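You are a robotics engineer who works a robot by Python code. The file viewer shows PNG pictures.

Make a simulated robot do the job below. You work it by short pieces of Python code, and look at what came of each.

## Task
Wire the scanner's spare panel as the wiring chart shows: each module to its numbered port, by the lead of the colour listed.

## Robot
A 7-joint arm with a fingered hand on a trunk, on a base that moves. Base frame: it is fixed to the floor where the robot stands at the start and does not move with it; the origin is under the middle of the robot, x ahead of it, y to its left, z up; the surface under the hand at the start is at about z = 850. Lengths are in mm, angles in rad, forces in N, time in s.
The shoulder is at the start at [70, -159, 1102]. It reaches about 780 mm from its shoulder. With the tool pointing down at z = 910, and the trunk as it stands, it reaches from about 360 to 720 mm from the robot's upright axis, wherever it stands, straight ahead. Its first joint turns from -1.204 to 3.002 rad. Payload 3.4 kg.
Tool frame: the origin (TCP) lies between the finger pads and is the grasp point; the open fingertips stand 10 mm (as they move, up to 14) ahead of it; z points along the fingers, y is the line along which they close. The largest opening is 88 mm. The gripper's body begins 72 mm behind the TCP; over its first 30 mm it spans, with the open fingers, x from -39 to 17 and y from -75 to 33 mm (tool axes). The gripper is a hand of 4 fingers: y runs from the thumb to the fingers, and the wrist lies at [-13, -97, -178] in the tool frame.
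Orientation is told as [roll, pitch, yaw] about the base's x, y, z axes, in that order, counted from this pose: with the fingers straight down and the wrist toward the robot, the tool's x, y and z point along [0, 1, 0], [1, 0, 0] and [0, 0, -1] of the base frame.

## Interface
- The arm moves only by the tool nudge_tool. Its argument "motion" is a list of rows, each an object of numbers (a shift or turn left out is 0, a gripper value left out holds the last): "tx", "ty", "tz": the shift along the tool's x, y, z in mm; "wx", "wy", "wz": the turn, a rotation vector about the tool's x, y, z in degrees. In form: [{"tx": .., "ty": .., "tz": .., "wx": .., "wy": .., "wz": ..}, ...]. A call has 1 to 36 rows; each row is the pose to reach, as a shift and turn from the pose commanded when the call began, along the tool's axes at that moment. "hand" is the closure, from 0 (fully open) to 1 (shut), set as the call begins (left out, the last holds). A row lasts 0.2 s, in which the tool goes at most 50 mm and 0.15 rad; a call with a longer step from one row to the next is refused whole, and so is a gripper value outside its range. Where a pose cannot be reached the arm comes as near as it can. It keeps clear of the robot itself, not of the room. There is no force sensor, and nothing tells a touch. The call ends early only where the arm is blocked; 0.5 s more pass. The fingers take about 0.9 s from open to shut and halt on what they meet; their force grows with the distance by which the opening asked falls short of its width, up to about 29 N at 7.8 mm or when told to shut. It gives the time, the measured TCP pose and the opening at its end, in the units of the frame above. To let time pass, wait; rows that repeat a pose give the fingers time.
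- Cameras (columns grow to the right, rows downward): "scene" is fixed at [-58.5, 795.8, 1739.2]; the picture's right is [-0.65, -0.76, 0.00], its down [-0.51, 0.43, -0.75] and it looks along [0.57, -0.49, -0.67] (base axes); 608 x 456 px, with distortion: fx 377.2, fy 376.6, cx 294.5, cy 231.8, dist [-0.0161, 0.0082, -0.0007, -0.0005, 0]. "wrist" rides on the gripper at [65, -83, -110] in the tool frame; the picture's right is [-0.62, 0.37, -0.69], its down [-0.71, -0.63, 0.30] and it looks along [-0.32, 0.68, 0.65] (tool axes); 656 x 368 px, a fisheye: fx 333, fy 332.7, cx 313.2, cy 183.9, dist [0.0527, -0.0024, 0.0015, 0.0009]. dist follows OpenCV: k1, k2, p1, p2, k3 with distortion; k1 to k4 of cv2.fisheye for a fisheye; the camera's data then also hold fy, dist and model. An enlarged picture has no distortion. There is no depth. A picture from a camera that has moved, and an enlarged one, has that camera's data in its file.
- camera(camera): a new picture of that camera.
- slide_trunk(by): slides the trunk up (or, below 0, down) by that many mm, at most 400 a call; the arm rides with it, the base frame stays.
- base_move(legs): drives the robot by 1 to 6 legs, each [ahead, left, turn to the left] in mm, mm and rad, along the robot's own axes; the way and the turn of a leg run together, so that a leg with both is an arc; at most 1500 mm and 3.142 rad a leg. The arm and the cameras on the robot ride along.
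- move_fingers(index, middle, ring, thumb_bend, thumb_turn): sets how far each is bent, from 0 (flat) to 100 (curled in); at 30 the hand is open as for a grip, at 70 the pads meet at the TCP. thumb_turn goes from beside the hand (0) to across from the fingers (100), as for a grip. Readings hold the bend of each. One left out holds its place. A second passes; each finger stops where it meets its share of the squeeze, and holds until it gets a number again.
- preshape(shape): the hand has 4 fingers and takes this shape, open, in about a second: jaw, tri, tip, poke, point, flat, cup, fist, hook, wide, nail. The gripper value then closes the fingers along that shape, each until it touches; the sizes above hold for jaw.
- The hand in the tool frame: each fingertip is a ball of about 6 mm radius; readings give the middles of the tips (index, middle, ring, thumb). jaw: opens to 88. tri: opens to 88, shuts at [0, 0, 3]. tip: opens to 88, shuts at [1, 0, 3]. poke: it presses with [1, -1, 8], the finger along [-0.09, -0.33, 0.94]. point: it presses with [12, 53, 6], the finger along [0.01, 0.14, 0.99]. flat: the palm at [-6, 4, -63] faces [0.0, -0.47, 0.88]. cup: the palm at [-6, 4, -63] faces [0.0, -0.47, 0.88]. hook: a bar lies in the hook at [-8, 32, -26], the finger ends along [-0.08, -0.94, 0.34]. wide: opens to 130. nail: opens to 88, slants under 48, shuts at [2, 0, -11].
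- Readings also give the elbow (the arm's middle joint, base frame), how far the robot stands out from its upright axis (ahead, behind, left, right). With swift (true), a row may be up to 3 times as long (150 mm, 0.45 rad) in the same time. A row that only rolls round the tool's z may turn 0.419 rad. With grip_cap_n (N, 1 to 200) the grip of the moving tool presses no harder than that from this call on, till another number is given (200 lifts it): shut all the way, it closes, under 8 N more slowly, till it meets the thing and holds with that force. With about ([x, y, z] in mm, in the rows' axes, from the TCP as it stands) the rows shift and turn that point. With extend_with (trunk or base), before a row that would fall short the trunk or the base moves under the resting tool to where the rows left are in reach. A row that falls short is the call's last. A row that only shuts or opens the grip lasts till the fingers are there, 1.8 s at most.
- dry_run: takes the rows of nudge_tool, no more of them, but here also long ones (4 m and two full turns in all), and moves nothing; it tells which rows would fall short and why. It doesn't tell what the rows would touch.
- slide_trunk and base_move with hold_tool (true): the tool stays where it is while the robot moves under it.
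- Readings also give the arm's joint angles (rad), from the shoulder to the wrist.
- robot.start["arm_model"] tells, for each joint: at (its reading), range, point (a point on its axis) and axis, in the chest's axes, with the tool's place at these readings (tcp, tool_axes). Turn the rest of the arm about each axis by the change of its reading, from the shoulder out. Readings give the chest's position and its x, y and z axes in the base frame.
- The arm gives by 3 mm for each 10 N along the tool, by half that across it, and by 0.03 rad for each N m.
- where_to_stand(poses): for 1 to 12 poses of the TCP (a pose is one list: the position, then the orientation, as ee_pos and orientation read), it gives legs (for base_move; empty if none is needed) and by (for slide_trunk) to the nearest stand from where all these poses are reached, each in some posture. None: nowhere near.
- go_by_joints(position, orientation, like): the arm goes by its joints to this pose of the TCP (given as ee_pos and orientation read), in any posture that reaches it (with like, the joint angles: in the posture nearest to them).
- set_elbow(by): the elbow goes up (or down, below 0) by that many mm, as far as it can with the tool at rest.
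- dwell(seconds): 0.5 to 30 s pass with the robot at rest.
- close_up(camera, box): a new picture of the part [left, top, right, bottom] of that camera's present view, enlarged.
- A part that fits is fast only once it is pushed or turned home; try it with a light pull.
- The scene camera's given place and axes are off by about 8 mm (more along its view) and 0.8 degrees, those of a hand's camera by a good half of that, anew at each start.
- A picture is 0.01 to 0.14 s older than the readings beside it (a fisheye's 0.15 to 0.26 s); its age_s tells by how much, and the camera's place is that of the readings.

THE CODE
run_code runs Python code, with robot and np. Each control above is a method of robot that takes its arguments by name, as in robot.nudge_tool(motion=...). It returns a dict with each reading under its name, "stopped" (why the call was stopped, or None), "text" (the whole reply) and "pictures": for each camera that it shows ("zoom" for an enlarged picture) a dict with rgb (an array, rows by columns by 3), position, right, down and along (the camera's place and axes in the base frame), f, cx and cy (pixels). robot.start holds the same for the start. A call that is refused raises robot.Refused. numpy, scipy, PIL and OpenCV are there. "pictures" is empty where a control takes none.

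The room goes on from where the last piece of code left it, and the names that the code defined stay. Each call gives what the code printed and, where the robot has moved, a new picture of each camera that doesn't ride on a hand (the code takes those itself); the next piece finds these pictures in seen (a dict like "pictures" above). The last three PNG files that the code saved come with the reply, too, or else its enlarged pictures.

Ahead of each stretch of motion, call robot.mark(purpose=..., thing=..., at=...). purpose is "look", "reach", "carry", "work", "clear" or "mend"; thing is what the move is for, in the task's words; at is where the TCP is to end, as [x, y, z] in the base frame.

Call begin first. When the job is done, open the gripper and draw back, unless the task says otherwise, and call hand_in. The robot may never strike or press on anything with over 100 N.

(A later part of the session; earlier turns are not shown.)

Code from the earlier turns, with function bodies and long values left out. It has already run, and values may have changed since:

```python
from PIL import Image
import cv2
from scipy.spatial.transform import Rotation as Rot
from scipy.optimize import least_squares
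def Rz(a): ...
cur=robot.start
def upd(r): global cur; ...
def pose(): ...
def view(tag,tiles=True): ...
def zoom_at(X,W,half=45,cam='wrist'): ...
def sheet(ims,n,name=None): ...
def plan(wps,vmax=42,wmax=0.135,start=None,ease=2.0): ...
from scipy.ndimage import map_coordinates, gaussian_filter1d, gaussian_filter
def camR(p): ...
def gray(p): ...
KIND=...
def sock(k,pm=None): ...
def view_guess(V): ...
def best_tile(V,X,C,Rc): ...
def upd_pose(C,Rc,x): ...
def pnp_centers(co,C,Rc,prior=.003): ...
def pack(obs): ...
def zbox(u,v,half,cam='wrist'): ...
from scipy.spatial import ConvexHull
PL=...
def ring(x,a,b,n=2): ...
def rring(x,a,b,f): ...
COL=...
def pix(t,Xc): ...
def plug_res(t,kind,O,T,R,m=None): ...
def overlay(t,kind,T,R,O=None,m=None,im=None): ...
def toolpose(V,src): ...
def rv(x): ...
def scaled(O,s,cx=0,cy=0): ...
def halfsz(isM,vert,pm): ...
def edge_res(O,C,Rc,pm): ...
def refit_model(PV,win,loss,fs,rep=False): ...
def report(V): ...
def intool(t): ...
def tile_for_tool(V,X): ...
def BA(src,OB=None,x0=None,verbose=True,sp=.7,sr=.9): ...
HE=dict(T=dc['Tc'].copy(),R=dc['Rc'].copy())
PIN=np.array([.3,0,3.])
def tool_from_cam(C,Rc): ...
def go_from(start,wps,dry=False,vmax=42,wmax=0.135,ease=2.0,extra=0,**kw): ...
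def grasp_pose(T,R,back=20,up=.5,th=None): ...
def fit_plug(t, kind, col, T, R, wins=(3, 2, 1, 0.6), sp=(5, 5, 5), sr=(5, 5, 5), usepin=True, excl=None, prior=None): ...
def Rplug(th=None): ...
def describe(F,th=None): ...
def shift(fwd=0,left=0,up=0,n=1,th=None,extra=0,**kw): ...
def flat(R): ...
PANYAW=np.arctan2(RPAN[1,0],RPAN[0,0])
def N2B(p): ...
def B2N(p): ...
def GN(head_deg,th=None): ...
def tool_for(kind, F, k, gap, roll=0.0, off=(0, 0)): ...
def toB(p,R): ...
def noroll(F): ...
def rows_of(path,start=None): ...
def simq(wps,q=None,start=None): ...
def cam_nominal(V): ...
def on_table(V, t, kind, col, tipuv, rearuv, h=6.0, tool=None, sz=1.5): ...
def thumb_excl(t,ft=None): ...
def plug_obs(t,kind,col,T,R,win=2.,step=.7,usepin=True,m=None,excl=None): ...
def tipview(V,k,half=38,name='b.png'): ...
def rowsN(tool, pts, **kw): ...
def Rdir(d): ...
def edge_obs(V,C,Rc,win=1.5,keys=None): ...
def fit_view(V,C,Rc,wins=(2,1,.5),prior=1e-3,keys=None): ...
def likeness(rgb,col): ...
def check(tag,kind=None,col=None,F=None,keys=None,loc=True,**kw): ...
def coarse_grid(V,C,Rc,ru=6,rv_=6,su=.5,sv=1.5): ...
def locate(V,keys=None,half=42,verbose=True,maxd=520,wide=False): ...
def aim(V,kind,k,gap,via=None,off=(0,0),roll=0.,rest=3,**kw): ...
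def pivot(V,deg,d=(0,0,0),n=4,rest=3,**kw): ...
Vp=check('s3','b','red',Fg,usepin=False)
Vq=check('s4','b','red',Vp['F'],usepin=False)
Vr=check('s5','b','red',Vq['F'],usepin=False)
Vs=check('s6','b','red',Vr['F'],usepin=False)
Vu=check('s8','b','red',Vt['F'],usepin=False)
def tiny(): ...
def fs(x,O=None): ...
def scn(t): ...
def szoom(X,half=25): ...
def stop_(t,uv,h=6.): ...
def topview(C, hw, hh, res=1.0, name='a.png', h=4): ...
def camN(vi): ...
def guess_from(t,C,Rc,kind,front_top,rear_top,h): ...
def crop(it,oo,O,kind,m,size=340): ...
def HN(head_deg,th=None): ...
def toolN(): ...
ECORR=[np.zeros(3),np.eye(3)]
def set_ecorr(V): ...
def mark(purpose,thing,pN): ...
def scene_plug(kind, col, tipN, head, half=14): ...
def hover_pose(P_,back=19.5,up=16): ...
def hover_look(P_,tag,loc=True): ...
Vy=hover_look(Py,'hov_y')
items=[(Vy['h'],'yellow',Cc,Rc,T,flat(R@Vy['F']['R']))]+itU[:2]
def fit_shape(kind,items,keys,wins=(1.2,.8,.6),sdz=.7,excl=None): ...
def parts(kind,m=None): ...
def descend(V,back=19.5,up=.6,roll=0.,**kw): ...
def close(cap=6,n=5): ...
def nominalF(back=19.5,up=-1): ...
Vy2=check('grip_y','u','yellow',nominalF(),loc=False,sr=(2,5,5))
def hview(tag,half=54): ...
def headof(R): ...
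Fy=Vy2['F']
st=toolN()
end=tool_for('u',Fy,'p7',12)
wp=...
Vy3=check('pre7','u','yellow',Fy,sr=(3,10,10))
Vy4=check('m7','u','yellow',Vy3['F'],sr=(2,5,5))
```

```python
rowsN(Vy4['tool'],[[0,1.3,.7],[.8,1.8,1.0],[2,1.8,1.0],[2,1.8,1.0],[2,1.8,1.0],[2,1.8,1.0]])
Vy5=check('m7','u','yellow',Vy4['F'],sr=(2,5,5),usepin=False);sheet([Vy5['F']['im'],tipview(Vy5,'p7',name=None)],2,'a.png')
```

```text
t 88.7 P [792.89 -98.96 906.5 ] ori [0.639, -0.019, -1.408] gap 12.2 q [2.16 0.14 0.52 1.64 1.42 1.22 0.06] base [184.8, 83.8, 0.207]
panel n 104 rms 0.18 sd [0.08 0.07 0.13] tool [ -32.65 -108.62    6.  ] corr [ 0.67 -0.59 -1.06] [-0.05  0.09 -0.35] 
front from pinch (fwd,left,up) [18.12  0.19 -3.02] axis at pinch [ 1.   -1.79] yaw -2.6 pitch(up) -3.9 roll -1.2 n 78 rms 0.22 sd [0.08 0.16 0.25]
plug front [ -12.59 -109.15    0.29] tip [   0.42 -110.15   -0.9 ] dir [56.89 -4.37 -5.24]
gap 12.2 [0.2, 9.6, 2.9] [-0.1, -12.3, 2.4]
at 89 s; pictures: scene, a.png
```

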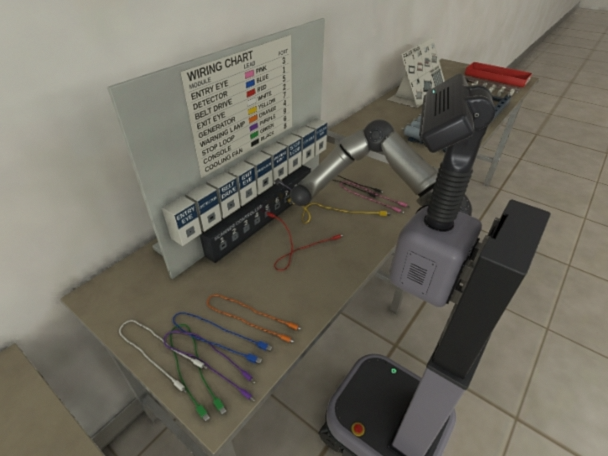

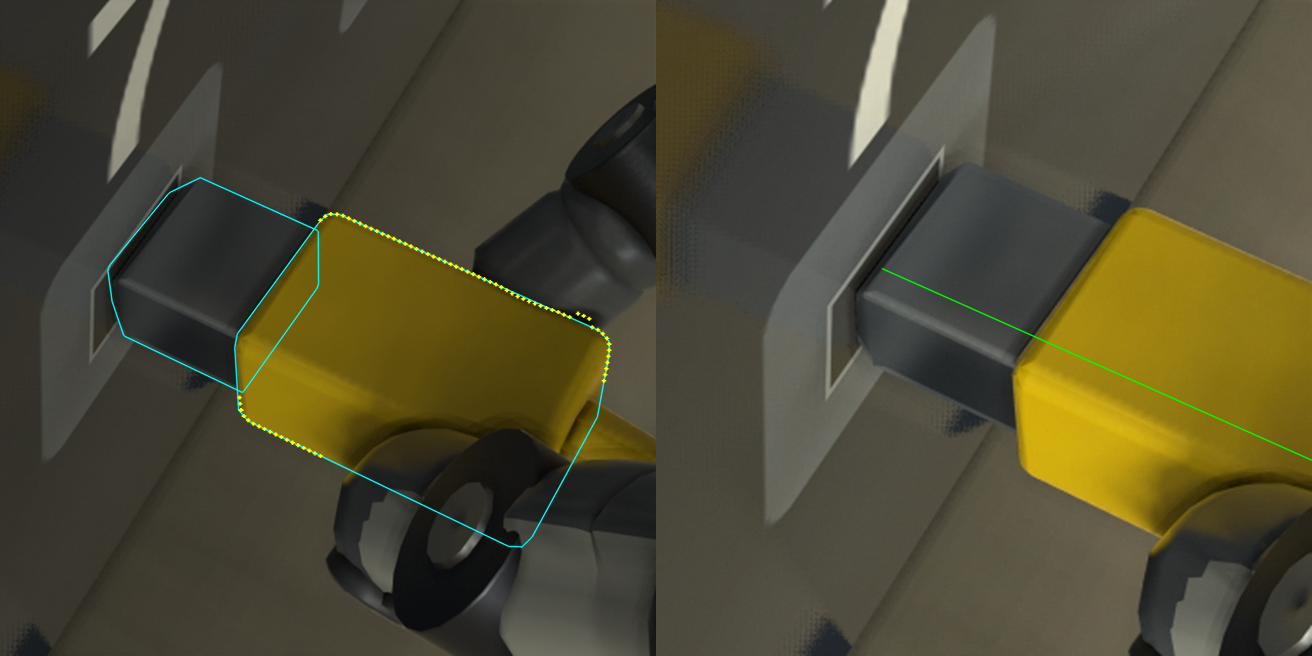

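```python
CMD=[None]
_nudge=robot.nudge_tool
def nudge(motion,**kw):
    r=upd(_nudge(motion=motion,**kw));m=motion[-1]
    if CMD[0] is not None:
        p,R=CMD[0];CMD[0]=(p+R@np.array([m.get(k,0) for k in('tx','ty','tz')]),R@rv(np.radians([m.get(k,0) for k in('wx','wy','wz')])))
    return r
CMD[0]=Vy5['tool']
def go_from(start,wps,dry=False,vmax=42,wmax=0.135,ease=2.0,extra=0,**kw):
    rows=rows_of(plan(wps,vmax,wmax,start=start,ease=ease),start); rows+= [rows[-1]]*min(extra,36-len(rows))
    if dry:
        r=robot.dry_run(motion=rows); print(len(rows),r['text'].split('\n')[0]); return r
    r=nudge(rows,**kw);print(len(rows),'rows t',cur['t'],'q',np.array(cur['joint angles'])); return r
def rowsN(tool,pts,**kw):
    return nudge([dict(zip(['tx','ty','tz'],[round(float(a),3) for a in tool[1].T@np.array(d,float)])) for d in pts],**kw)
def shift(fwd=0,left=0,up=0,n=1,th=None,extra=0,**kw):
    d=Rplug(th)@np.array([fwd,left,up],float)
    rows=[dict(tx=float(d[0]*k/n),ty=float(d[1]*k/n),tz=float(d[2]*k/n)) for k in range(1,n+1)]; rows+=[rows[-1]]*extra
    return nudge(rows,**kw)
TRK=[]
def check(tag,kind=None,col=None,F=None,keys=None,loc=True,**kw):
    V=hview(tag)
    if loc:
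        locate(V,keys,verbose=False,maxd=400);p,R=V['tool'];e=p-CMD[0][0];TRK.append((cur['t'],CMD[0],V['tool'],cur['joint angles']))
        print('panel n',V['n'],'rms %.2f'%V['rms'],'' if V['ok'] else 'POOR','tool',p,'true-cmd',e,np.degrees(Rot.from_matrix(R@CMD[0][1].T).as_rotvec()),'ee-true',B2N(pose()[0])-p)
    if F is not None:
        V['F']=fit_plug(V['h'],kind,col,F['T'],F['R'],excl=thumb_excl(V['h']),**kw);describe(V['F']);Image.fromarray(V['F']['im']).save('a.png')
        if loc:
            V['front']=p+R@V['F']['T'];V['dir']=R@V['F']['R'][:,0];V['tip']=V['front']+V['dir']*PL[kind]['l'];k=min(KIND,key=lambda k:np.linalg.norm(sock(k)-V['tip']))
            print(' ->',k,'tip',V['tip']-sock(k),'front',V['front']-sock(k),'yaw,pitch',V['dir'][1:]*57.3,'roll %.1f'%np.degrees((R@V['F']['R'][:,1])[2]),'gap',cur['finger_gap'])
    else: Image.fromarray(np.asarray(V['W']['rgb']).astype(np.uint8)).save('a.png')
    return V
mark('mend','yellow lead',Vy5['tool'][0]+[-4,0,0])
rowsN(Vy5['tool'],[[-2,0,0],[-4.5,0,0]]+[[-4.5,0,0]]*3)
Vy6=check('m7','u','yellow',Vy5['F'],sr=(2,5,5))
```

```text
panel n 103 rms 0.22  tool [ -36.32 -108.71    6.17] true-cmd [ 0.83 -0.08  0.17] [ 0.04 -0.07  0.05] ee-true [0.98 0.88 1.01]
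front from pinch (fwd,left,up) [18.61  0.67 -2.4 ] axis at pinch [ 1.58 -0.66] yaw -2.8 pitch(up) -5.3 roll -0.6 n 138 rms 0.50 sd [0.11 0.16 0.26]
 -> p7 tip [-2.77 -1.78 -0.41] front [-15.74  -0.73   1.09] yaw,pitch [-4.58 -6.6 ] roll -1.7 gap 9.6
at 90 s; pictures: scene, a.png
```

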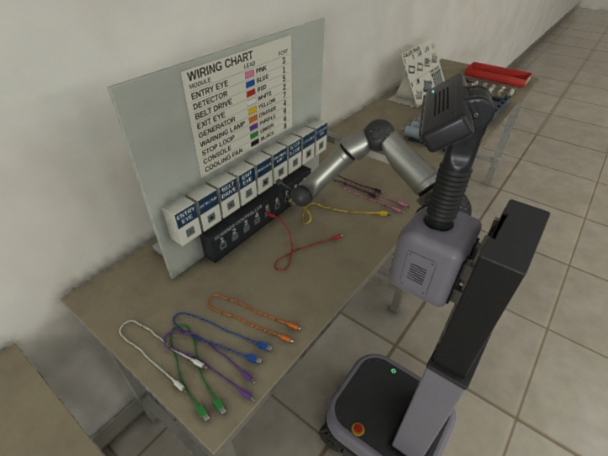

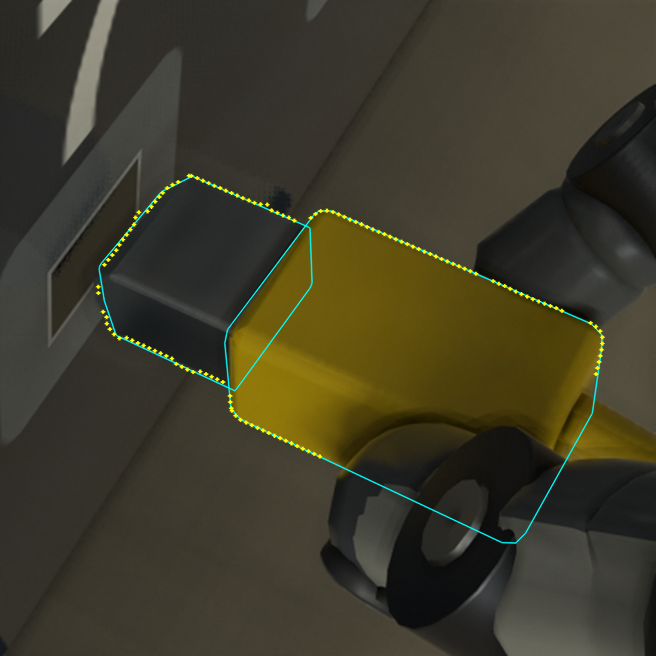

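```python
def plug_obs(t,kind,col,T,R,win=2.,step=.7,usepin=True,m=None,excl=None):
    P_=parts(kind,m); rgb=np.asarray(t['rgb']).astype(np.float32); H,Wd=rgb.shape[:2]; sc=t['f']/T[2]; obs=[];mm=(m or PL[kind])
    uvs=[pix(t,p@R.T+T) for p in P_]; hs=[ConvexHull(u).vertices for u in uvs]
    L=mm['L'];behind=(-T@R[:,0])<-2
    rel=np.vstack([ring(-L,4.8,4.8),ring(-L-12,3.4,3.4)]); ur=pix(t,rel@R.T+T); polys=[uvs[0][hs[0]].astype(np.float32),uvs[1][hs[1]].astype(np.float32),ur[ConvexHull(ur).vertices].astype(np.float32)]
    for pi in ((0,1) if usepin else (0,)):
        u=uvs[pi];h=hs[pi];cen=u[h].mean(0);acc=0
        for i,j in zip(h,np.roll(h,-1)):
            e=u[j]-u[i];ln=np.linalg.norm(e)
            if ln<1e-6: continue
            n=np.array([e[1],-e[0]])/ln
            if n@(u[i]-cen)<0:n=-n
            while acc<ln:
                a=acc/ln;acc+=step*sc;q=u[i]+a*e;xq=P_[pi][i,0]*(1-a)+P_[pi][j,0]*a
                if pi==1 and (xq>mm['l']-mm['c']-.3 and kind=='u' or (usepin is not True and xq>usepin)): continue
                ins=[cv2.pointPolygonTest(polys[o],(float(q[0]),float(q[1])),True)>-.5*sc for o in range(3)]
                if pi==0 and (ins[2] or (ins[1] and (not behind or col=='black'))): continue
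                if pi==1 and ins[0]: continue
                if excl is not None and excl(q,pi): continue
                wp_=max(win*sc*(1 if pi==0 else .6),2.5); ss=np.arange(-wp_-4,wp_+4.01,.25)
                U=q+ss[:,None,None]*n+np.array([-1,0,1])[None,:,None]*e/ln*1.5
                if U.min()<1 or U[...,0].max()>Wd-2 or U[...,1].max()>H-2: continue
                pr=np.stack([map_coordinates(rgb[...,c],[U[...,1],U[...,0]],order=1).mean(1) for c in range(3)],1)
                gv=gaussian_filter1d(pr,3.2,axis=0,order=1)*4; gm=np.linalg.norm(gv,axis=1); idx=np.arange(16,len(ss)-16)
                if pi==0:
                    if col in('white','black'):
                        lum=pr.mean(1); gm=np.maximum(gv.mean(1)*(1 if col=='black' else -1),0); inn=lum[idx-12];out=lum[idx+12]
                        ok=(out>inn*1.2)&(inn<60) if col=='black' else (inn>out*1.2)&(inn>60)
                    else:
                        lk=likeness(pr,col); d=lk[idx-12]-lk[idx+12]; ok=(d>.3)&(lk[idx-12]>.45)&(lk[idx+14]<.6)
                        c=np.array(COL[col],float);tb=np.array([104,100,90.]);c-=(c@tb)/(tb@tb)*tb;c/=np.linalg.norm(c); gm=abs(gv@c)
                    scv=gm[idx]*ok
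                else: scv=gm[idx]*(gm[idx]>2.5)
                pk=(gm[idx]>=gm[idx-1])&(gm[idx]>=gm[idx+1]); scv=scv*pk
                if scv.max()<=0: continue
                if pi==1:
                    cand=idx[scv>max(.25*scv.max(),2.49)]; jj=cand[-1]
                else: jj=idx[np.argmax(scv)]
                dj=.5*(gm[jj-1]-gm[jj+1])/(gm[jj-1]-2*gm[jj]+gm[jj+1]-1e-9)
                obs.append((pi,i,j,a,*n,*(q+(ss[jj]+dj*.25)*n)))
            acc-=ln
    return np.array(obs).reshape(-1,8)
def fit_plug(t,kind,col,T,R,wins=(3,2,1,.6),sp=(5,5,5),sr=(5,5,5),usepin=True,excl=None,prior=None):
    T0,R0_=(T.copy(),R.copy()) if prior is None else prior
    x=np.r_[R0_.T@(T-T0),Rot.from_matrix(R0_.T@R).as_rotvec()*20]
    sg=np.r_[sp,np.radians(sr)*20]
    if kind!='u': sg[3]=.01
    def cam(x):
        Tt=T0+R0_@x[:3];Rt=R0_@rv(x[3:]/20);return HE['R'].T@(Tt-HE['T']),HE['R'].T@Rt
    for win in wins:
        O=plug_obs(t,kind,col,*cam(x),win=win,step=.5,usepin=usepin if win<1.5 else False,excl=excl)
        def f(x):
            q=plug_res(t,kind,O,*cam(x))/(1.0 if win<1.5 else 4); return np.r_[q/(1+q*q)**.35,x/sg]
        s=least_squares(f,x);x=s.x
    r=plug_res(t,kind,O,*cam(x));sd=np.sqrt(np.diag(np.linalg.inv(s.jac.T@s.jac)))
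    return dict(T=T0+R0_@x[:3],R=R0_@rv(x[3:]/20),O=O,n=len(O),rms=1.48*np.median(abs(r)) if len(r) else 9,sd=sd,im=overlay(t,kind,*cam(x),O))
items[0]=items[0]
m,o,Os=fit_shape('u',items,['a','b','f','f2','f3','pf'],wins=(1.2,.8,.6,.6),sdz=.6,excl={0:thumb_excl(Vy['h'],[0,-20,3])});PL['u']=m
for V in (Vy2,Vy3,Vy4,Vy5,Vy6):
    F=fit_plug(V['h'],'u','yellow',V['F']['T'],V['F']['R'],sr=(2,5,5),excl=thumb_excl(V['h']));describe(F);V['F']=F
Image.fromarray(F['im']).save('a.png')
for V in (Vp,Vq,Vr,Vs,Vu):
    F=fit_plug(V['h'],'b','red',V['F']['T'],V['F']['R'],usepin=False,excl=thumb_excl(V['h'],[0,-10,3]));p,R=V['tool'];print(p+R@F['T'],R@F['R'][:,0]*57.3,F['n'],round(F['rms'],2))
```

```text
63 {'a': 7.56, 'b': 6.04, 'f': 1.2, 'f2': 1.52, 'f3': 1.6, 'pf': 0.33} [0.03 0.04 0.07 0.07 0.1  0.04]
[[-0.55 -1.35 -0.85]
 [ 0.54 -1.27 -0.33]
 [-0.84 -1.04 -0.08]
 [-0.27  0.13 -0.19]
 [ 0.01 -0.01  0.02]]
[0.11, 0.15, 0.12]
front from pinch (fwd,left,up) [19.24  1.12 -1.79] axis at pinch [ 0.7  -1.68] yaw 1.3 pitch(up) -0.3 roll 0.2 n 151 rms 0.21 sd [0.04 0.09 0.14]
front from pinch (fwd,left,up) [19.56  1.38 -1.19] axis at pinch [ 0.58 -2.03] yaw 2.4 pitch(up) 2.4 roll 0.0 n 151 rms 0.42 sd [0.04 0.11 0.17]
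front from pinch (fwd,left,up) [19.51  0.57 -1.88] axis at pinch [ 0.48 -2.14] yaw 0.3 pitch(up) 0.8 roll 0.6 n 143 rms 0.40 sd [0.05 0.11 0.17]
front from pinch (fwd,left,up) [18.16 -0.08 -3.42] axis at pinch [ 0.53 -2.53] yaw -1.9 pitch(up) -2.8 roll -1.5 n 146 rms 0.37 sd [0.06 0.1  0.16]
front from pinch (fwd,left,up) [18.83  0.26 -3.06] axis at pinch [ 0.5  -2.29] yaw -0.7 pitch(up) -2.3 roll 0.5 n 146 rms 0.36 sd [0.07 0.1  0.16]
[-6.98  0.6   0.74] [57.25 -1.28 -2.12] 90 0.23
[-6.11  0.34  0.37] [57.29 -0.84 -0.87] 90 0.19
[-4.92  0.44  0.69] [57.24 -1.22 -2.44] 86 0.22
[-0.55  0.38  0.47] [57.29  0.12  0.8 ] 88 0.2
[-0.1   0.42  0.5 ] [57.3  -0.03  0.67] 81 0.26
at 90 s; pictures: a.png
```

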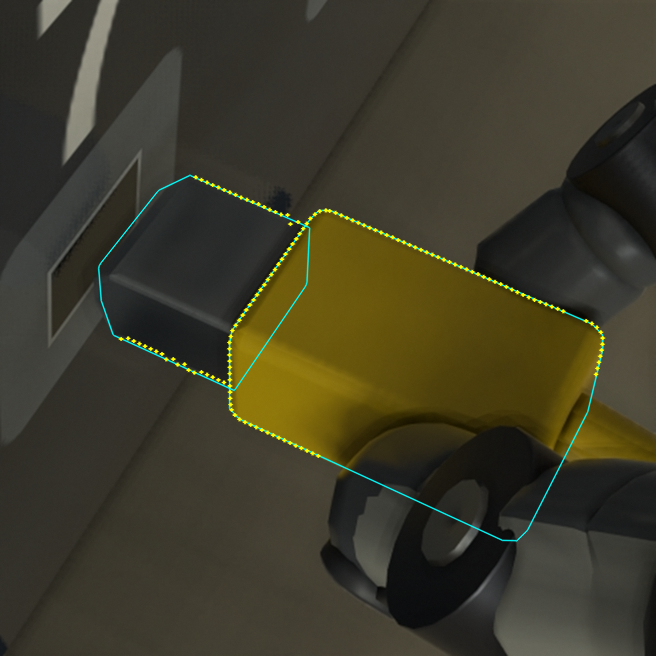

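```python
def aim(V,kind,k,gap,via=None,off=(0,0),roll=0.,rest=3,**kw):
    F=V['F'] if kind=='u' else noroll(V['F']);tg=tool_for(kind,F,k,gap,roll=roll,off=off)
    wp=([tool_for(kind,F,k,via,roll=roll,off=off)] if via is not None else [])+[tg]
    return go_from(V['tool'],wp,vmax=kw.pop('vmax',3),wmax=.06,ease=.6,extra=rest,**kw)
mark('work','yellow lead',tool_for('u',Vy6['F'],'p7',-13)[0])
aim(Vy6,'u','p7',1.8,via=3)
Vy7=check('m7','u','yellow',Vy6['F'],sr=(2,5,5))
```

```text
6 rows t 91.1 q [2.18 0.16 0.5  1.72 1.32 1.18 0.17]
panel n 99 rms 0.23  tool [ -36.51 -107.79    3.59] true-cmd [ 0.32  0.62 -0.62] [0.42 0.31 0.01] ee-true [1.81 1.78 0.49]
front from pinch (fwd,left,up) [18.84  0.29 -3.22] axis at pinch [ 0.48 -2.35] yaw -0.6 pitch(up) -2.7 roll 0.8 n 139 rms 0.27 sd [0.05 0.09 0.15]
 -> p7 tip [-2.32  0.78 -1.26] front [-15.42   0.75  -1.09] yaw,pitch [ 0.12 -0.71] roll 0.7 gap 9.6
at 91 s; pictures: scene, a.png
```

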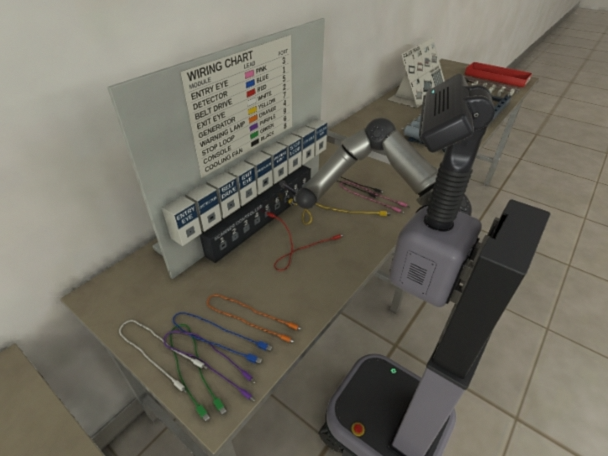

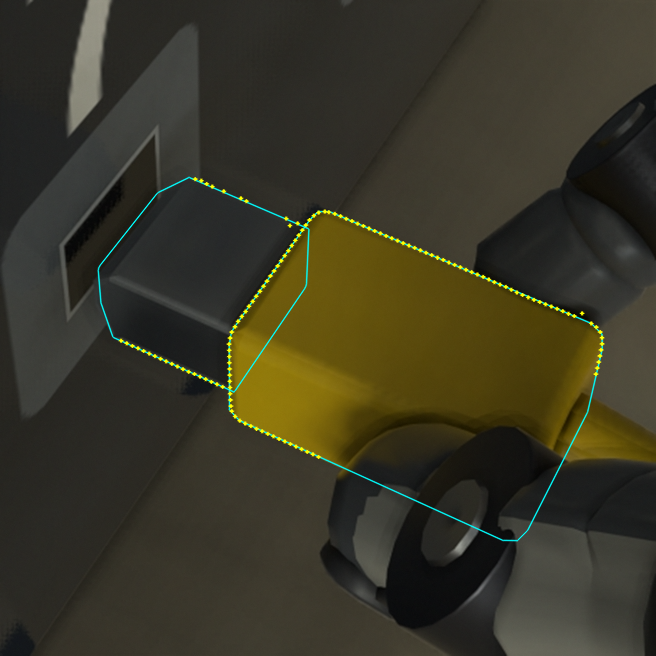

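```python
def tweak(V,d,rest=3,**kw):
    d=np.array(d,float);return rowsN(V['tool'],[d*[.3,1,1],d]+[d]*rest,**kw)
tweak(Vy7,[1.0,-.6,1.1])
Vy8=check('m7','u','yellow',Vy7['F'],sr=(2,5,5))
```

```text
panel n 102 rms 0.21  tool [ -35.31 -108.87    5.32] true-cmd [ 0.52  0.13 -0.  ] [0.44 0.34 0.01] ee-true [1.95 2.41 0.86]
front from pinch (fwd,left,up) [18.84  0.28 -3.25] axis at pinch [ 0.49 -2.34] yaw -0.6 pitch(up) -2.8 roll 0.7 n 133 rms 0.31 sd [0.05 0.1  0.15]
 -> p7 tip [-1.13 -0.34  0.4 ] front [-14.23  -0.35   0.59] yaw,pitch [ 0.05 -0.83] roll 0.7 gap 9.6
at 92 s; pictures: scene, a.png
```

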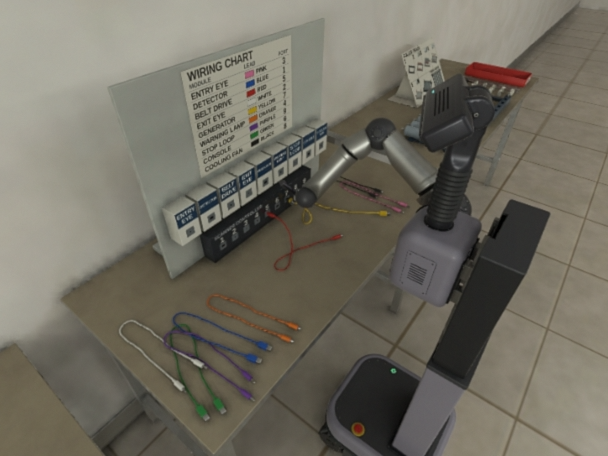

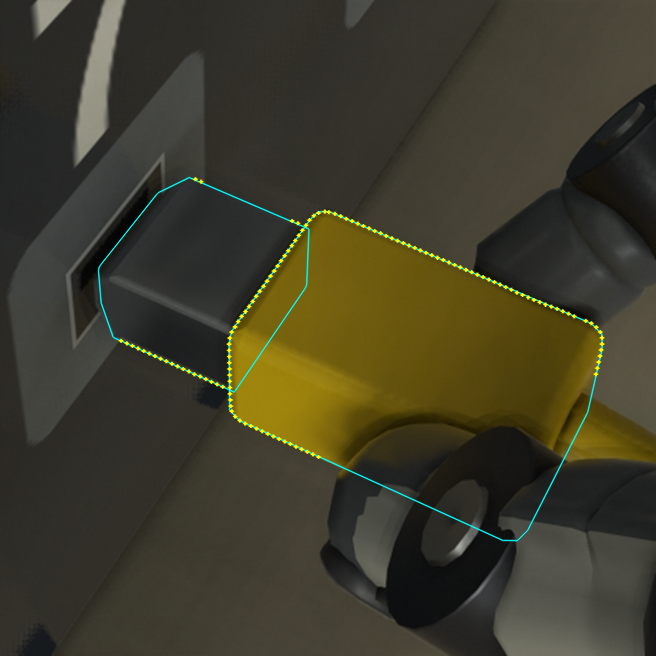

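```python
rowsN(Vy8['tool'],[[.6,.3,-.2],[2,.3,-.3],[3.5,.3,-.4],[5,.3,-.6]]+[[5,.3,-.6]]*3,grip_cap_n=18)
Vy9=check('m7','u','yellow',Vy8['F'],sr=(2,5,5),usepin=6)
```

```text
panel n 96 rms 0.21  tool [ -31.23 -108.95    5.02] true-cmd [-0.39 -0.24  0.28] [ 0.4   0.33 -0.03] ee-true [0.39 1.3  1.06]
front from pinch (fwd,left,up) [18.42  0.82 -3.56] axis at pinch [ 0.64 -2.55] yaw 0.6 pitch(up) -3.1 roll 0.5 n 124 rms 0.43 sd [0.06 0.1  0.16]
 -> p7 tip [ 2.54  0.37 -0.3 ] front [-10.56   0.09  -0.02] yaw,pitch [ 1.21 -1.21] roll 0.4 gap 8.2
at 94 s; pictures: scene, a.png
```

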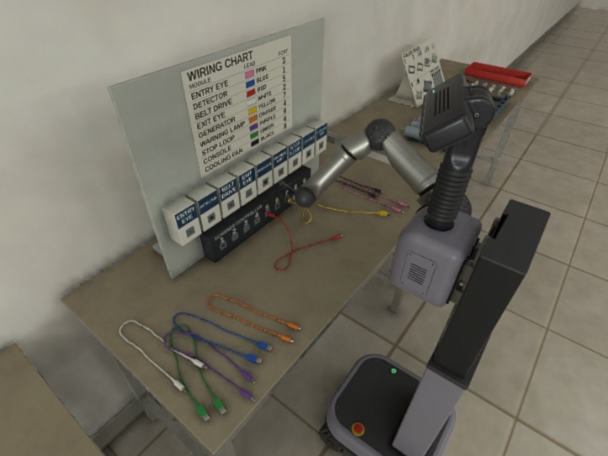

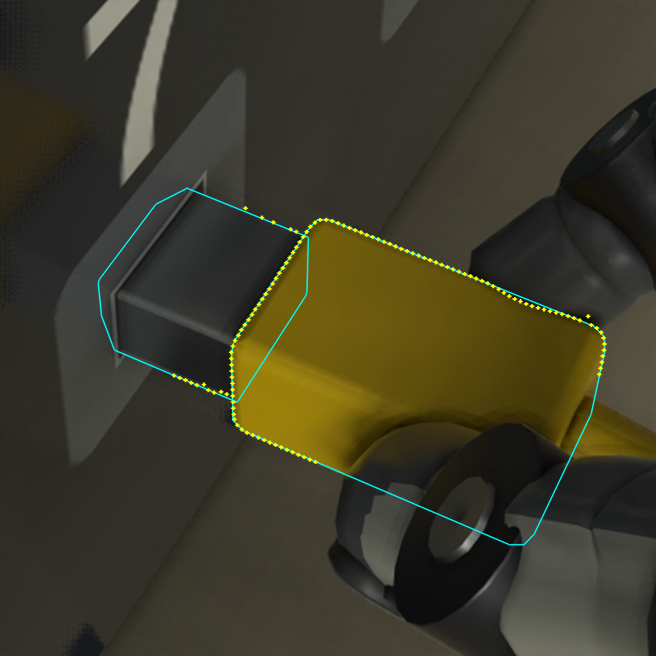

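```python
def push(V,total,dz=-1.8,dv=0,step=2.6,cap=26,rest=3):
    n=int(np.ceil(total/step));pts=[[total*k/n,dv*min(1,k/3),dz*min(1,total*k/n/7)] for k in range(1,n+1)]
    return rowsN(V['tool'],pts+[pts[-1]]*rest,grip_cap_n=cap)
push(Vy9,16)
Vy10=check('m7','u','yellow',Vy9['F'],sr=(2,5,5),usepin=False)
```

```text
panel n 106 rms 0.22  tool [ -20.56 -109.57    5.16] true-cmd [-5.73 -0.86  2.12] [ 0.43  0.34 -0.16] ee-true [1.31 1.9  1.62]
front from pinch (fwd,left,up) [13.79  1.37 -3.13] axis at pinch [ 0.76 -2.61] yaw 2.5 pitch(up) -2.2 roll -2.4 n 77 rms 0.27 sd [0.12 0.23 0.35]
 -> p7 tip [8.56 0.63 0.33] front [-4.52 -0.06  0.39] yaw,pitch [ 3.03 -0.27] roll -2.6 gap 7.5
at 96 s; pictures: scene, a.png
```

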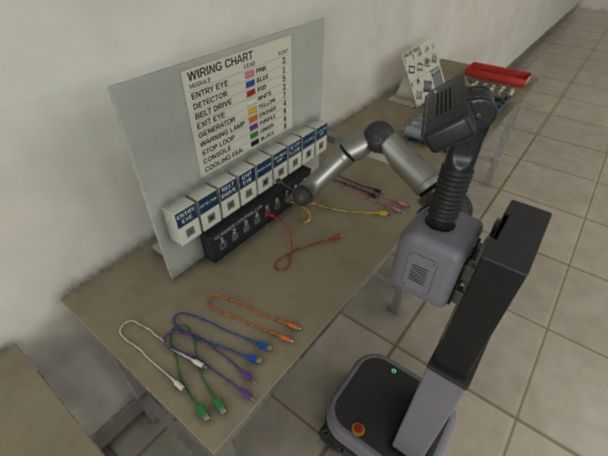

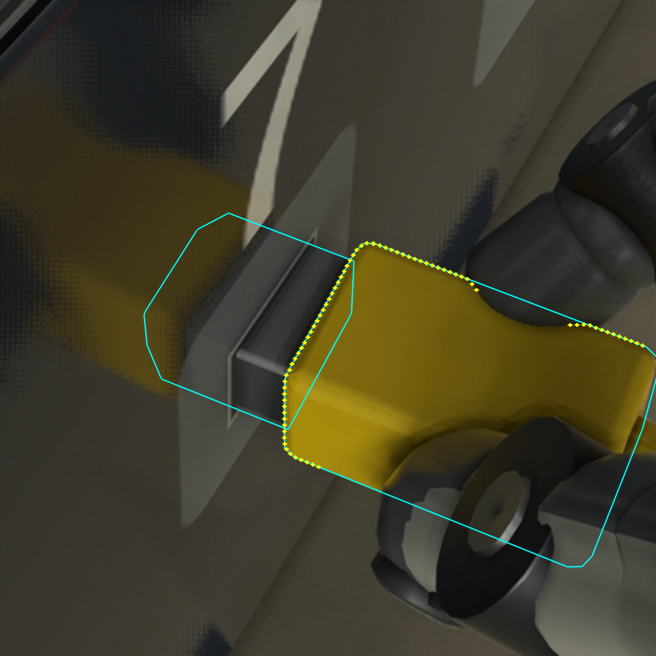

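```python
rowsN(Vy10['tool'],[[0,.8,-.2],[2,1.2,-.4],[4.5,1.2,-.6]]+[[4.5,1.2,-.6]]*3,grip_cap_n=200)
Vy11=check('m7','u','yellow',Vy10['F'],sr=(2,5,5),usepin=False)
```

```text
panel n 97 rms 0.14  tool [ -16.77 -108.02    4.08] true-cmd [-6.45 -0.52  1.62] [ 0.25  0.43 -0.12] ee-true [1.71 3.14 1.4 ]
front from pinch (fwd,left,up) [14.04  0.33 -2.63] axis at pinch [ 1.33 -2.04] yaw -4.1 pitch(up) -2.4 roll 0.8 n 73 rms 0.22 sd [0.1  0.18 0.31]
 -> p7 tip [12.57 -0.36 -0.34] front [-0.5   0.44 -0.22] yaw,pitch [-3.51 -0.56] roll 0.7 gap 7.7
at 97 s; pictures: scene, a.png
```

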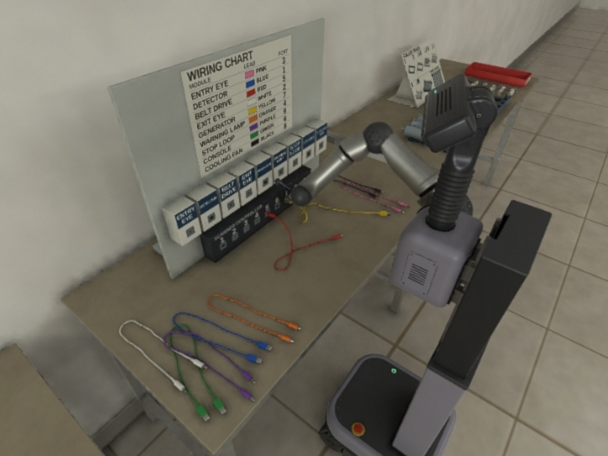

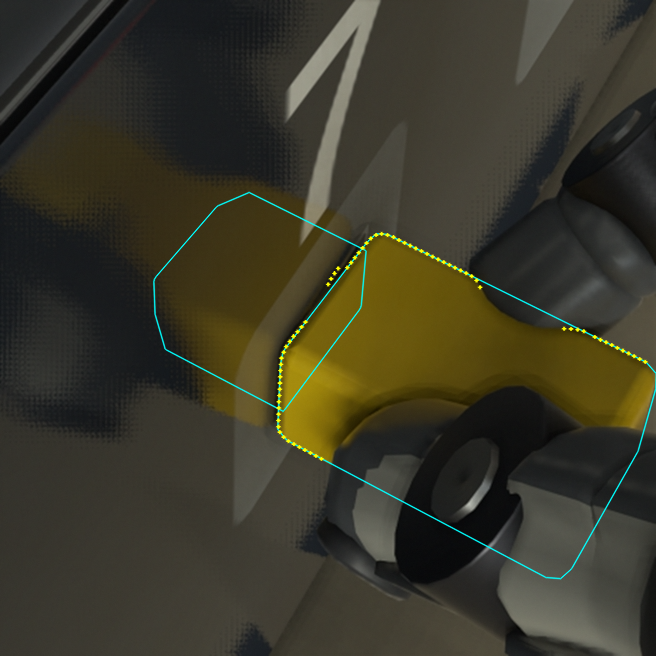

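```python
rowsN(Vy11['tool'],[[.3,-.7,0],[1.2,-.7,0],[1.2,-.7,0],[1.2,-.7,0],[-2,-.7,.6],[-5,-.7,1.3],[-8,-.7,2]]+[[-8,-.7,2]]*3)
Vy12=check('m7','u','yellow',Vy11['F'],sr=(2,5,5),usepin=False)
```

```text
panel n 102 rms 0.16  tool [ -17.47 -108.26    4.52] true-cmd [ 0.86 -0.05  0.12] [0.45 0.3  0.06] ee-true [ 2.68 -0.64  1.06]
front from pinch (fwd,left,up) [15.02  0.39 -2.94] axis at pinch [ 0.93 -2.47] yaw -2.1 pitch(up) -1.8 roll 2.0 n 85 rms 0.25 sd [0.08 0.14 0.22]
 -> p7 tip [12.88  0.04  0.04] front [-0.21  0.35 -0.  ] yaw,pitch [-1.33  0.18] roll 1.9 gap 7.7
at 99 s; pictures: scene, a.png
```

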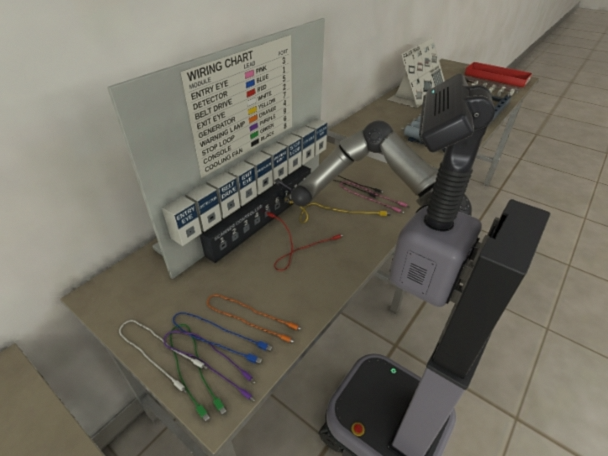

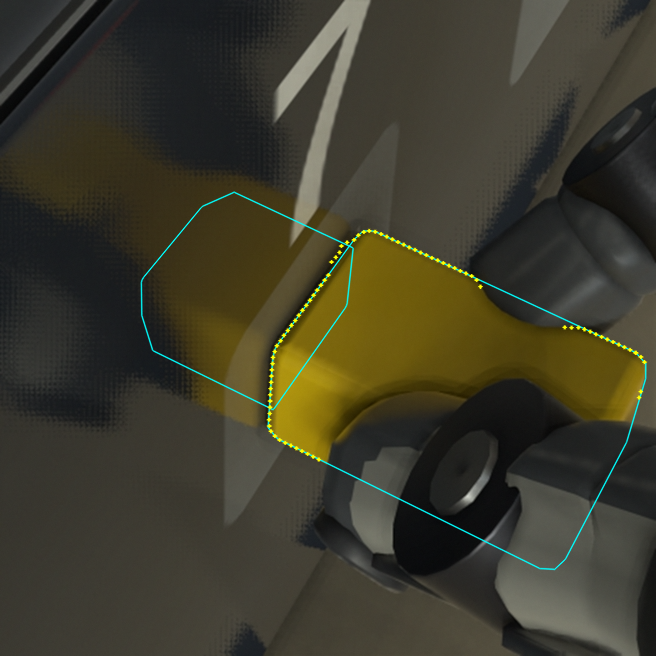

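```python
print(B2N(pose()[0])-Vy12['tool'][0]);ECORR[:]=[np.array([-1.5,-1.4,-1.0]),Rz(np.radians(-.3))]
Pk1=scene_plug('b','black',(-235,-428),180);Pk2=scene_plug('b','black',(-235,-385),180)
sheet([Pk1['im'],np.clip(np.asarray(szoom([-130,-400,-44],35)['rgb'])*1.3,0,255).astype(np.uint8)],2,'a.png')
topview([-215,-400],70,70,.35,'b.png',h=3)
```

```text
[ 2.68 -0.64  1.06]
black front [-229.05 -426.64  -44.  ] head -176.7 n 32
black front [-228.36 -379.43  -44.  ] head 174.4 n 21
at 99 s; pictures: a.png, b.png
```

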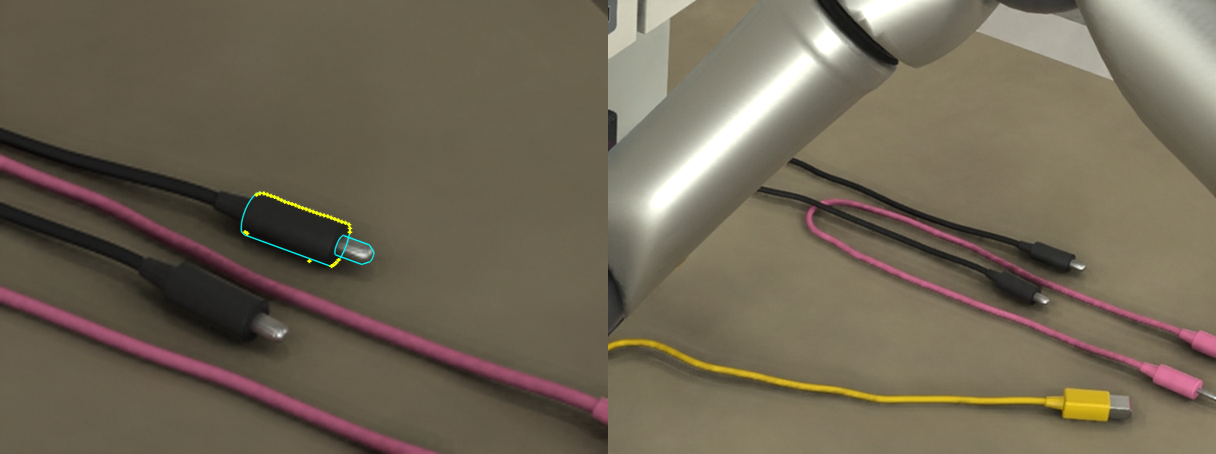

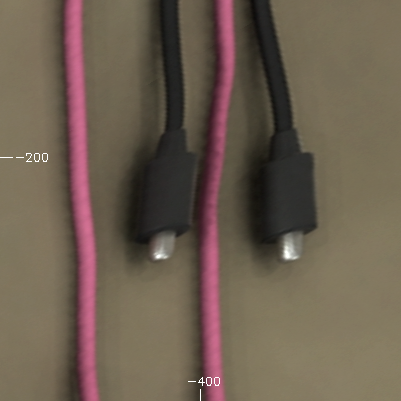

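```python
def baseN():
    x,y,h=cur['robot x, y, heading'];return B2N([x,y,0])[:2],h-PANYAW
def base_goto(u,v,head=0.,hold=False):
    x,y,h=cur['robot x, y, heading']; t=N2B([u,v,0]); d=Rz(-h)@np.array([t[0]-x,t[1]-y,0]); a=PANYAW+np.radians(head)-h
    if abs(a)<.03: a=0.
    if a: d=Rz(-a/2)@d*(a/2)/np.sin(a/2)
    kw=dict(hold_tool=True) if hold else {}
    upd(robot.base_move(legs=[[round(float(d[0]),1),round(float(d[1]),1),float(a)]],**kw));CMD[0]=toolN();print('base',baseN(),'tool',CMD[0][0])
def release(V,thing,h=0.7):
    mark('clear',thing,V['tool'][0]+[-10,0,16]);shift(0,0,0,hand=h)
release(Vy12,'yellow lead')
hv=hover_pose(Pk1,19.5,17);mark('reach','black lead',hv[0])
st=Vy12['tool']
go_from(st,[(st[0]+[-10,0,18],st[1]),(np.array([-110,-130,60.]),HN(-22)),(np.array([-240,-170,75.]),HN(-90))],wmax=.145,vmax=45,hand=0.77)
base_goto(-590,-150)
st=toolN();wp=[(hv[0]+[0,6,30],HN(-168)),hv]
go_from(st,wp,extra=3,wmax=.145,vmax=45)
Vb1=hover_look(Pk1,'hov_k')
```

```text
14 rows t 103.7 q [2.35 0.27 0.48 1.71 2.44 1.77 0.92]
base (array([-589.71, -150.48]), np.float64(0.017934321556619393)) tool [-202.84 -351.23   74.68]
16 rows t 108.8 q [1.99 0.92 0.55 1.31 2.74 1.61 1.69]
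front from pinch (fwd,left,up) [ 18.07   2.54 -15.18] axis at pinch [  6.19 -15.5 ] yaw -11.4 pitch(up) 1.0 roll -0.1 n 52 rms 1.31 sd [0.25 0.43 0.82]
plug by readings [-226.77 -426.12  -44.67] expected [-229.05 -426.64  -44.  ]
at 109 s; pictures: scene, a.png
```

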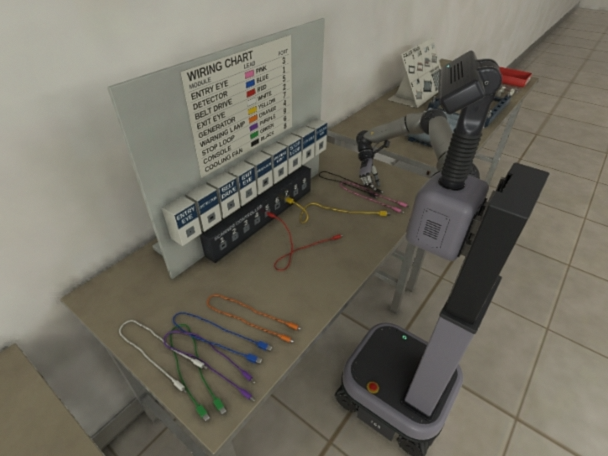

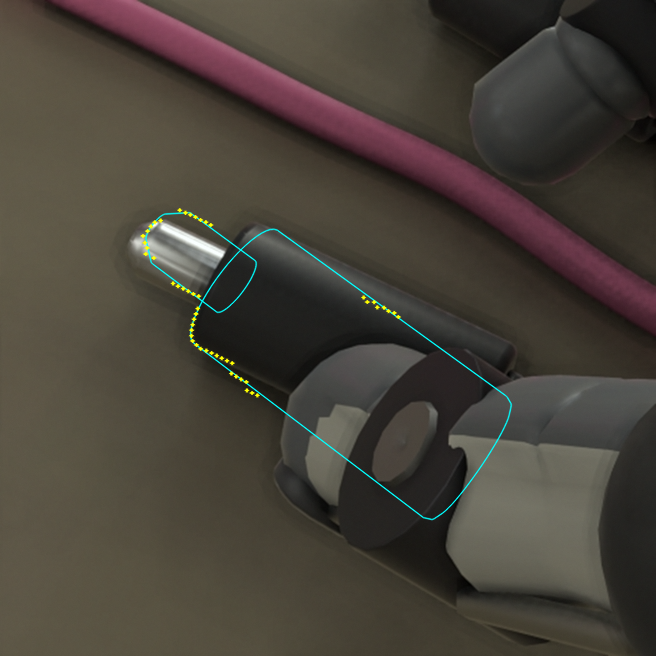

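```python
def body_edge(pr,gv,idx,col):
    if col=='black':
        rb=pr[:,0]-pr[:,2];sm=pr.sum(1);ch=gaussian_filter1d(rb,3)/sm;gm=np.maximum(gaussian_filter1d(rb,4,order=1)*4,0)
        ok=(ch[idx-13]<.04)&(ch[idx+14]-ch[idx-13]>.025)&(sm[idx-13]<300)
        gl=np.linalg.norm(gv,axis=1);return gm*3+gl*.25,ok
    if col=='white':
        lum=pr[:,2];gm=np.maximum(-gv[:,2],0);inn=lum[idx-12];out=lum[idx+12];return gm,(inn>out*1.2)&(inn>45)
    lk=likeness(pr,col); d=lk[idx-12]-lk[idx+12]; ok=(d>.3)&(lk[idx-12]>.45)&(lk[idx+14]<.6)
    c=np.array(COL[col],float);tb=np.array([104,100,90.]);c-=(c@tb)/(tb@tb)*tb;c/=np.linalg.norm(c); return abs(gv@c),ok
def plug_obs(t,kind,col,T,R,win=2.,step=.7,usepin=True,m=None,excl=None):
    P_=parts(kind,m); rgb=np.asarray(t['rgb']).astype(np.float32); H,Wd=rgb.shape[:2]; sc=t['f']/T[2]; obs=[];mm=(m or PL[kind])
    uvs=[pix(t,p@R.T+T) for p in P_]; hs=[ConvexHull(u).vertices for u in uvs]
    L=mm['L'];behind=(-T@R[:,0])<-2
    rel=np.vstack([ring(-L,4.8,4.8),ring(-L-12,3.4,3.4)]); ur=pix(t,rel@R.T+T); polys=[uvs[0][hs[0]].astype(np.float32),uvs[1][hs[1]].astype(np.float32),ur[ConvexHull(ur).vertices].astype(np.float32)]
    for pi in ((0,1) if usepin else (0,)):
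        u=uvs[pi];h=hs[pi];cen=u[h].mean(0);acc=0
        for i,j in zip(h,np.roll(h,-1)):
            e=u[j]-u[i];ln=np.linalg.norm(e)
            if ln<1e-6: continue
            n=np.array([e[1],-e[0]])/ln
            if n@(u[i]-cen)<0:n=-n
            while acc<ln:
                a=acc/ln;acc+=step*sc;q=u[i]+a*e;xq=P_[pi][i,0]*(1-a)+P_[pi][j,0]*a
                if pi==1 and (xq>mm['l']-mm['c']-.3 and kind=='u' or (usepin is not True and xq>usepin)): continue
                ins=[cv2.pointPolygonTest(polys[o],(float(q[0]),float(q[1])),True)>-.5*sc for o in range(3)]
                if pi==0 and (ins[2] or (ins[1] and (not behind or col=='black'))): continue
                if pi==1 and ins[0]: continue
                if excl is not None and excl(q,pi): continue
                wp_=max(win*sc*(1 if pi==0 else .6),2.5); ss=np.arange(-wp_-4,wp_+4.01,.25)
                U=q+ss[:,None,None]*n+np.linspace(-1,1,5)[None,:,None]*e/ln*min(3,.22*sc)
                if U.min()<1 or U[...,0].max()>Wd-2 or U[...,1].max()>H-2: continue
                pr=np.stack([map_coordinates(rgb[...,c],[U[...,1],U[...,0]],order=1).mean(1) for c in range(3)],1)
                gv=gaussian_filter1d(pr,3.2,axis=0,order=1)*4; gm=np.linalg.norm(gv,axis=1); idx=np.arange(16,len(ss)-16)
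                if pi==0:
                    gm,ok=body_edge(pr,gv,idx,col);scv=gm[idx]*ok
                else: scv=gm[idx]*(gm[idx]>2.5)
                pk=(gm[idx]>=gm[idx-1])&(gm[idx]>=gm[idx+1]); scv=scv*pk
                if scv.max()<=0: continue
                if pi==1:
                    cand=idx[scv>max(.25*scv.max(),2.49)]; jj=cand[-1]
                else: jj=idx[np.argmax(scv)]
                dj=.5*(gm[jj-1]-gm[jj+1])/(gm[jj-1]-2*gm[jj]+gm[jj+1]-1e-9)
                obs.append((pi,i,j,a,*n,*(q+(ss[jj]+dj*.25)*n)))
            acc-=ln
    return np.array(obs).reshape(-1,8)
Vb1=hover_look(Pk1,'hov_k')
```

```text
front from pinch (fwd,left,up) [ 18.87   2.96 -14.94] axis at pinch [  3.22 -14.77] yaw -0.8 pitch(up) -0.5 roll -0.2 n 88 rms 0.33 sd [0.27 0.49 0.86]
plug by readings [-227.54 -426.58  -44.44] expected [-229.05 -426.64  -44.  ]
at 109 s; pictures: a.png
```

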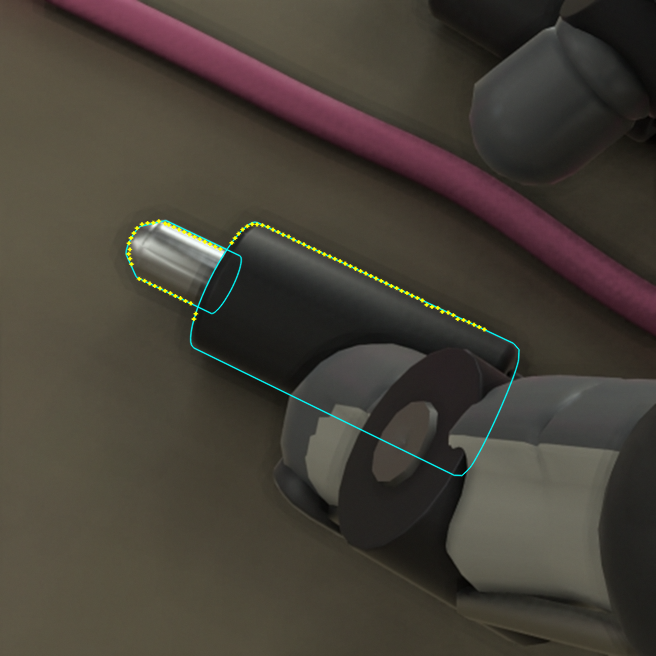

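```python
def body_edge(pr,gv,idx,col):
    if col=='black':
        rb=pr[:,0]-pr[:,2];sm=pr.sum(1);ch=gaussian_filter1d(rb,3)/sm;gm=np.maximum(gaussian_filter1d(rb,4,order=1)*4,0)
        ok=(ch[idx-13]<.04)&(ch[idx+14]-ch[idx-13]>.025)&(sm[idx-13]<300)
        ok|=(sm[idx+12]>1.15*sm[idx-12])&(sm[idx-12]<170)&(ch[idx+14]>.055)
        gl=np.linalg.norm(gv,axis=1);return gm*2+gl*.4,ok
    if col=='white':
        lum=pr[:,2];gm=np.maximum(-gv[:,2],0);inn=lum[idx-12];out=lum[idx+12];return gm,(inn>out*1.2)&(inn>45)
    lk=likeness(pr,col); d=lk[idx-12]-lk[idx+12]; ok=(d>.3)&(lk[idx-12]>.45)&(lk[idx+14]<.6)
    c=np.array(COL[col],float);tb=np.array([104,100,90.]);c-=(c@tb)/(tb@tb)*tb;c/=np.linalg.norm(c); return abs(gv@c),ok
Vb1=hover_look(Pk1,'hov_k');im0=Vb1['F']['im']
if Vb1['F']['n']>80 and Vb1['F']['rms']<.6:
    descend(Vb1,up=-1.0);close(6,4)
    Vb2=check('grip_k','b','black',nominalF(),loc=False,sr=(2,5,5));sheet([im0,Vb2['F']['im']],2,'a.png');print(cur['finger_gap'],cur['fingertips'],toolN()[0]-CMD[0][0])
```

```text
front from pinch (fwd,left,up) [ 19.73   1.31 -17.72] axis at pinch [  1.35 -17.91] yaw -0.1 pitch(up) 0.5 roll -0.2 n 108 rms 0.35 sd [0.13 0.21 0.38]
plug by readings [-228.5  -425.    -47.22] expected [-229.05 -426.64  -44.  ]
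4 rows t 110.0 q [1.87 0.96 0.68 1.27 2.67 1.62 1.7 ]
front from pinch (fwd,left,up) [20.26 -0.93 -2.56] axis at pinch [-1.17 -2.79] yaw 0.7 pitch(up) 0.6 roll -0.0 n 103 rms 0.55 sd [0.09 0.16 0.26]
4.7 [[1.4, 9.1, 4.1], [-7.0, -2.9, -43.2], [-21.1, -6.4, -49.2], [1.6, -9.4, 2.9]] [1.28 3.58 2.9 ]
at 111 s; pictures: scene, a.png
```

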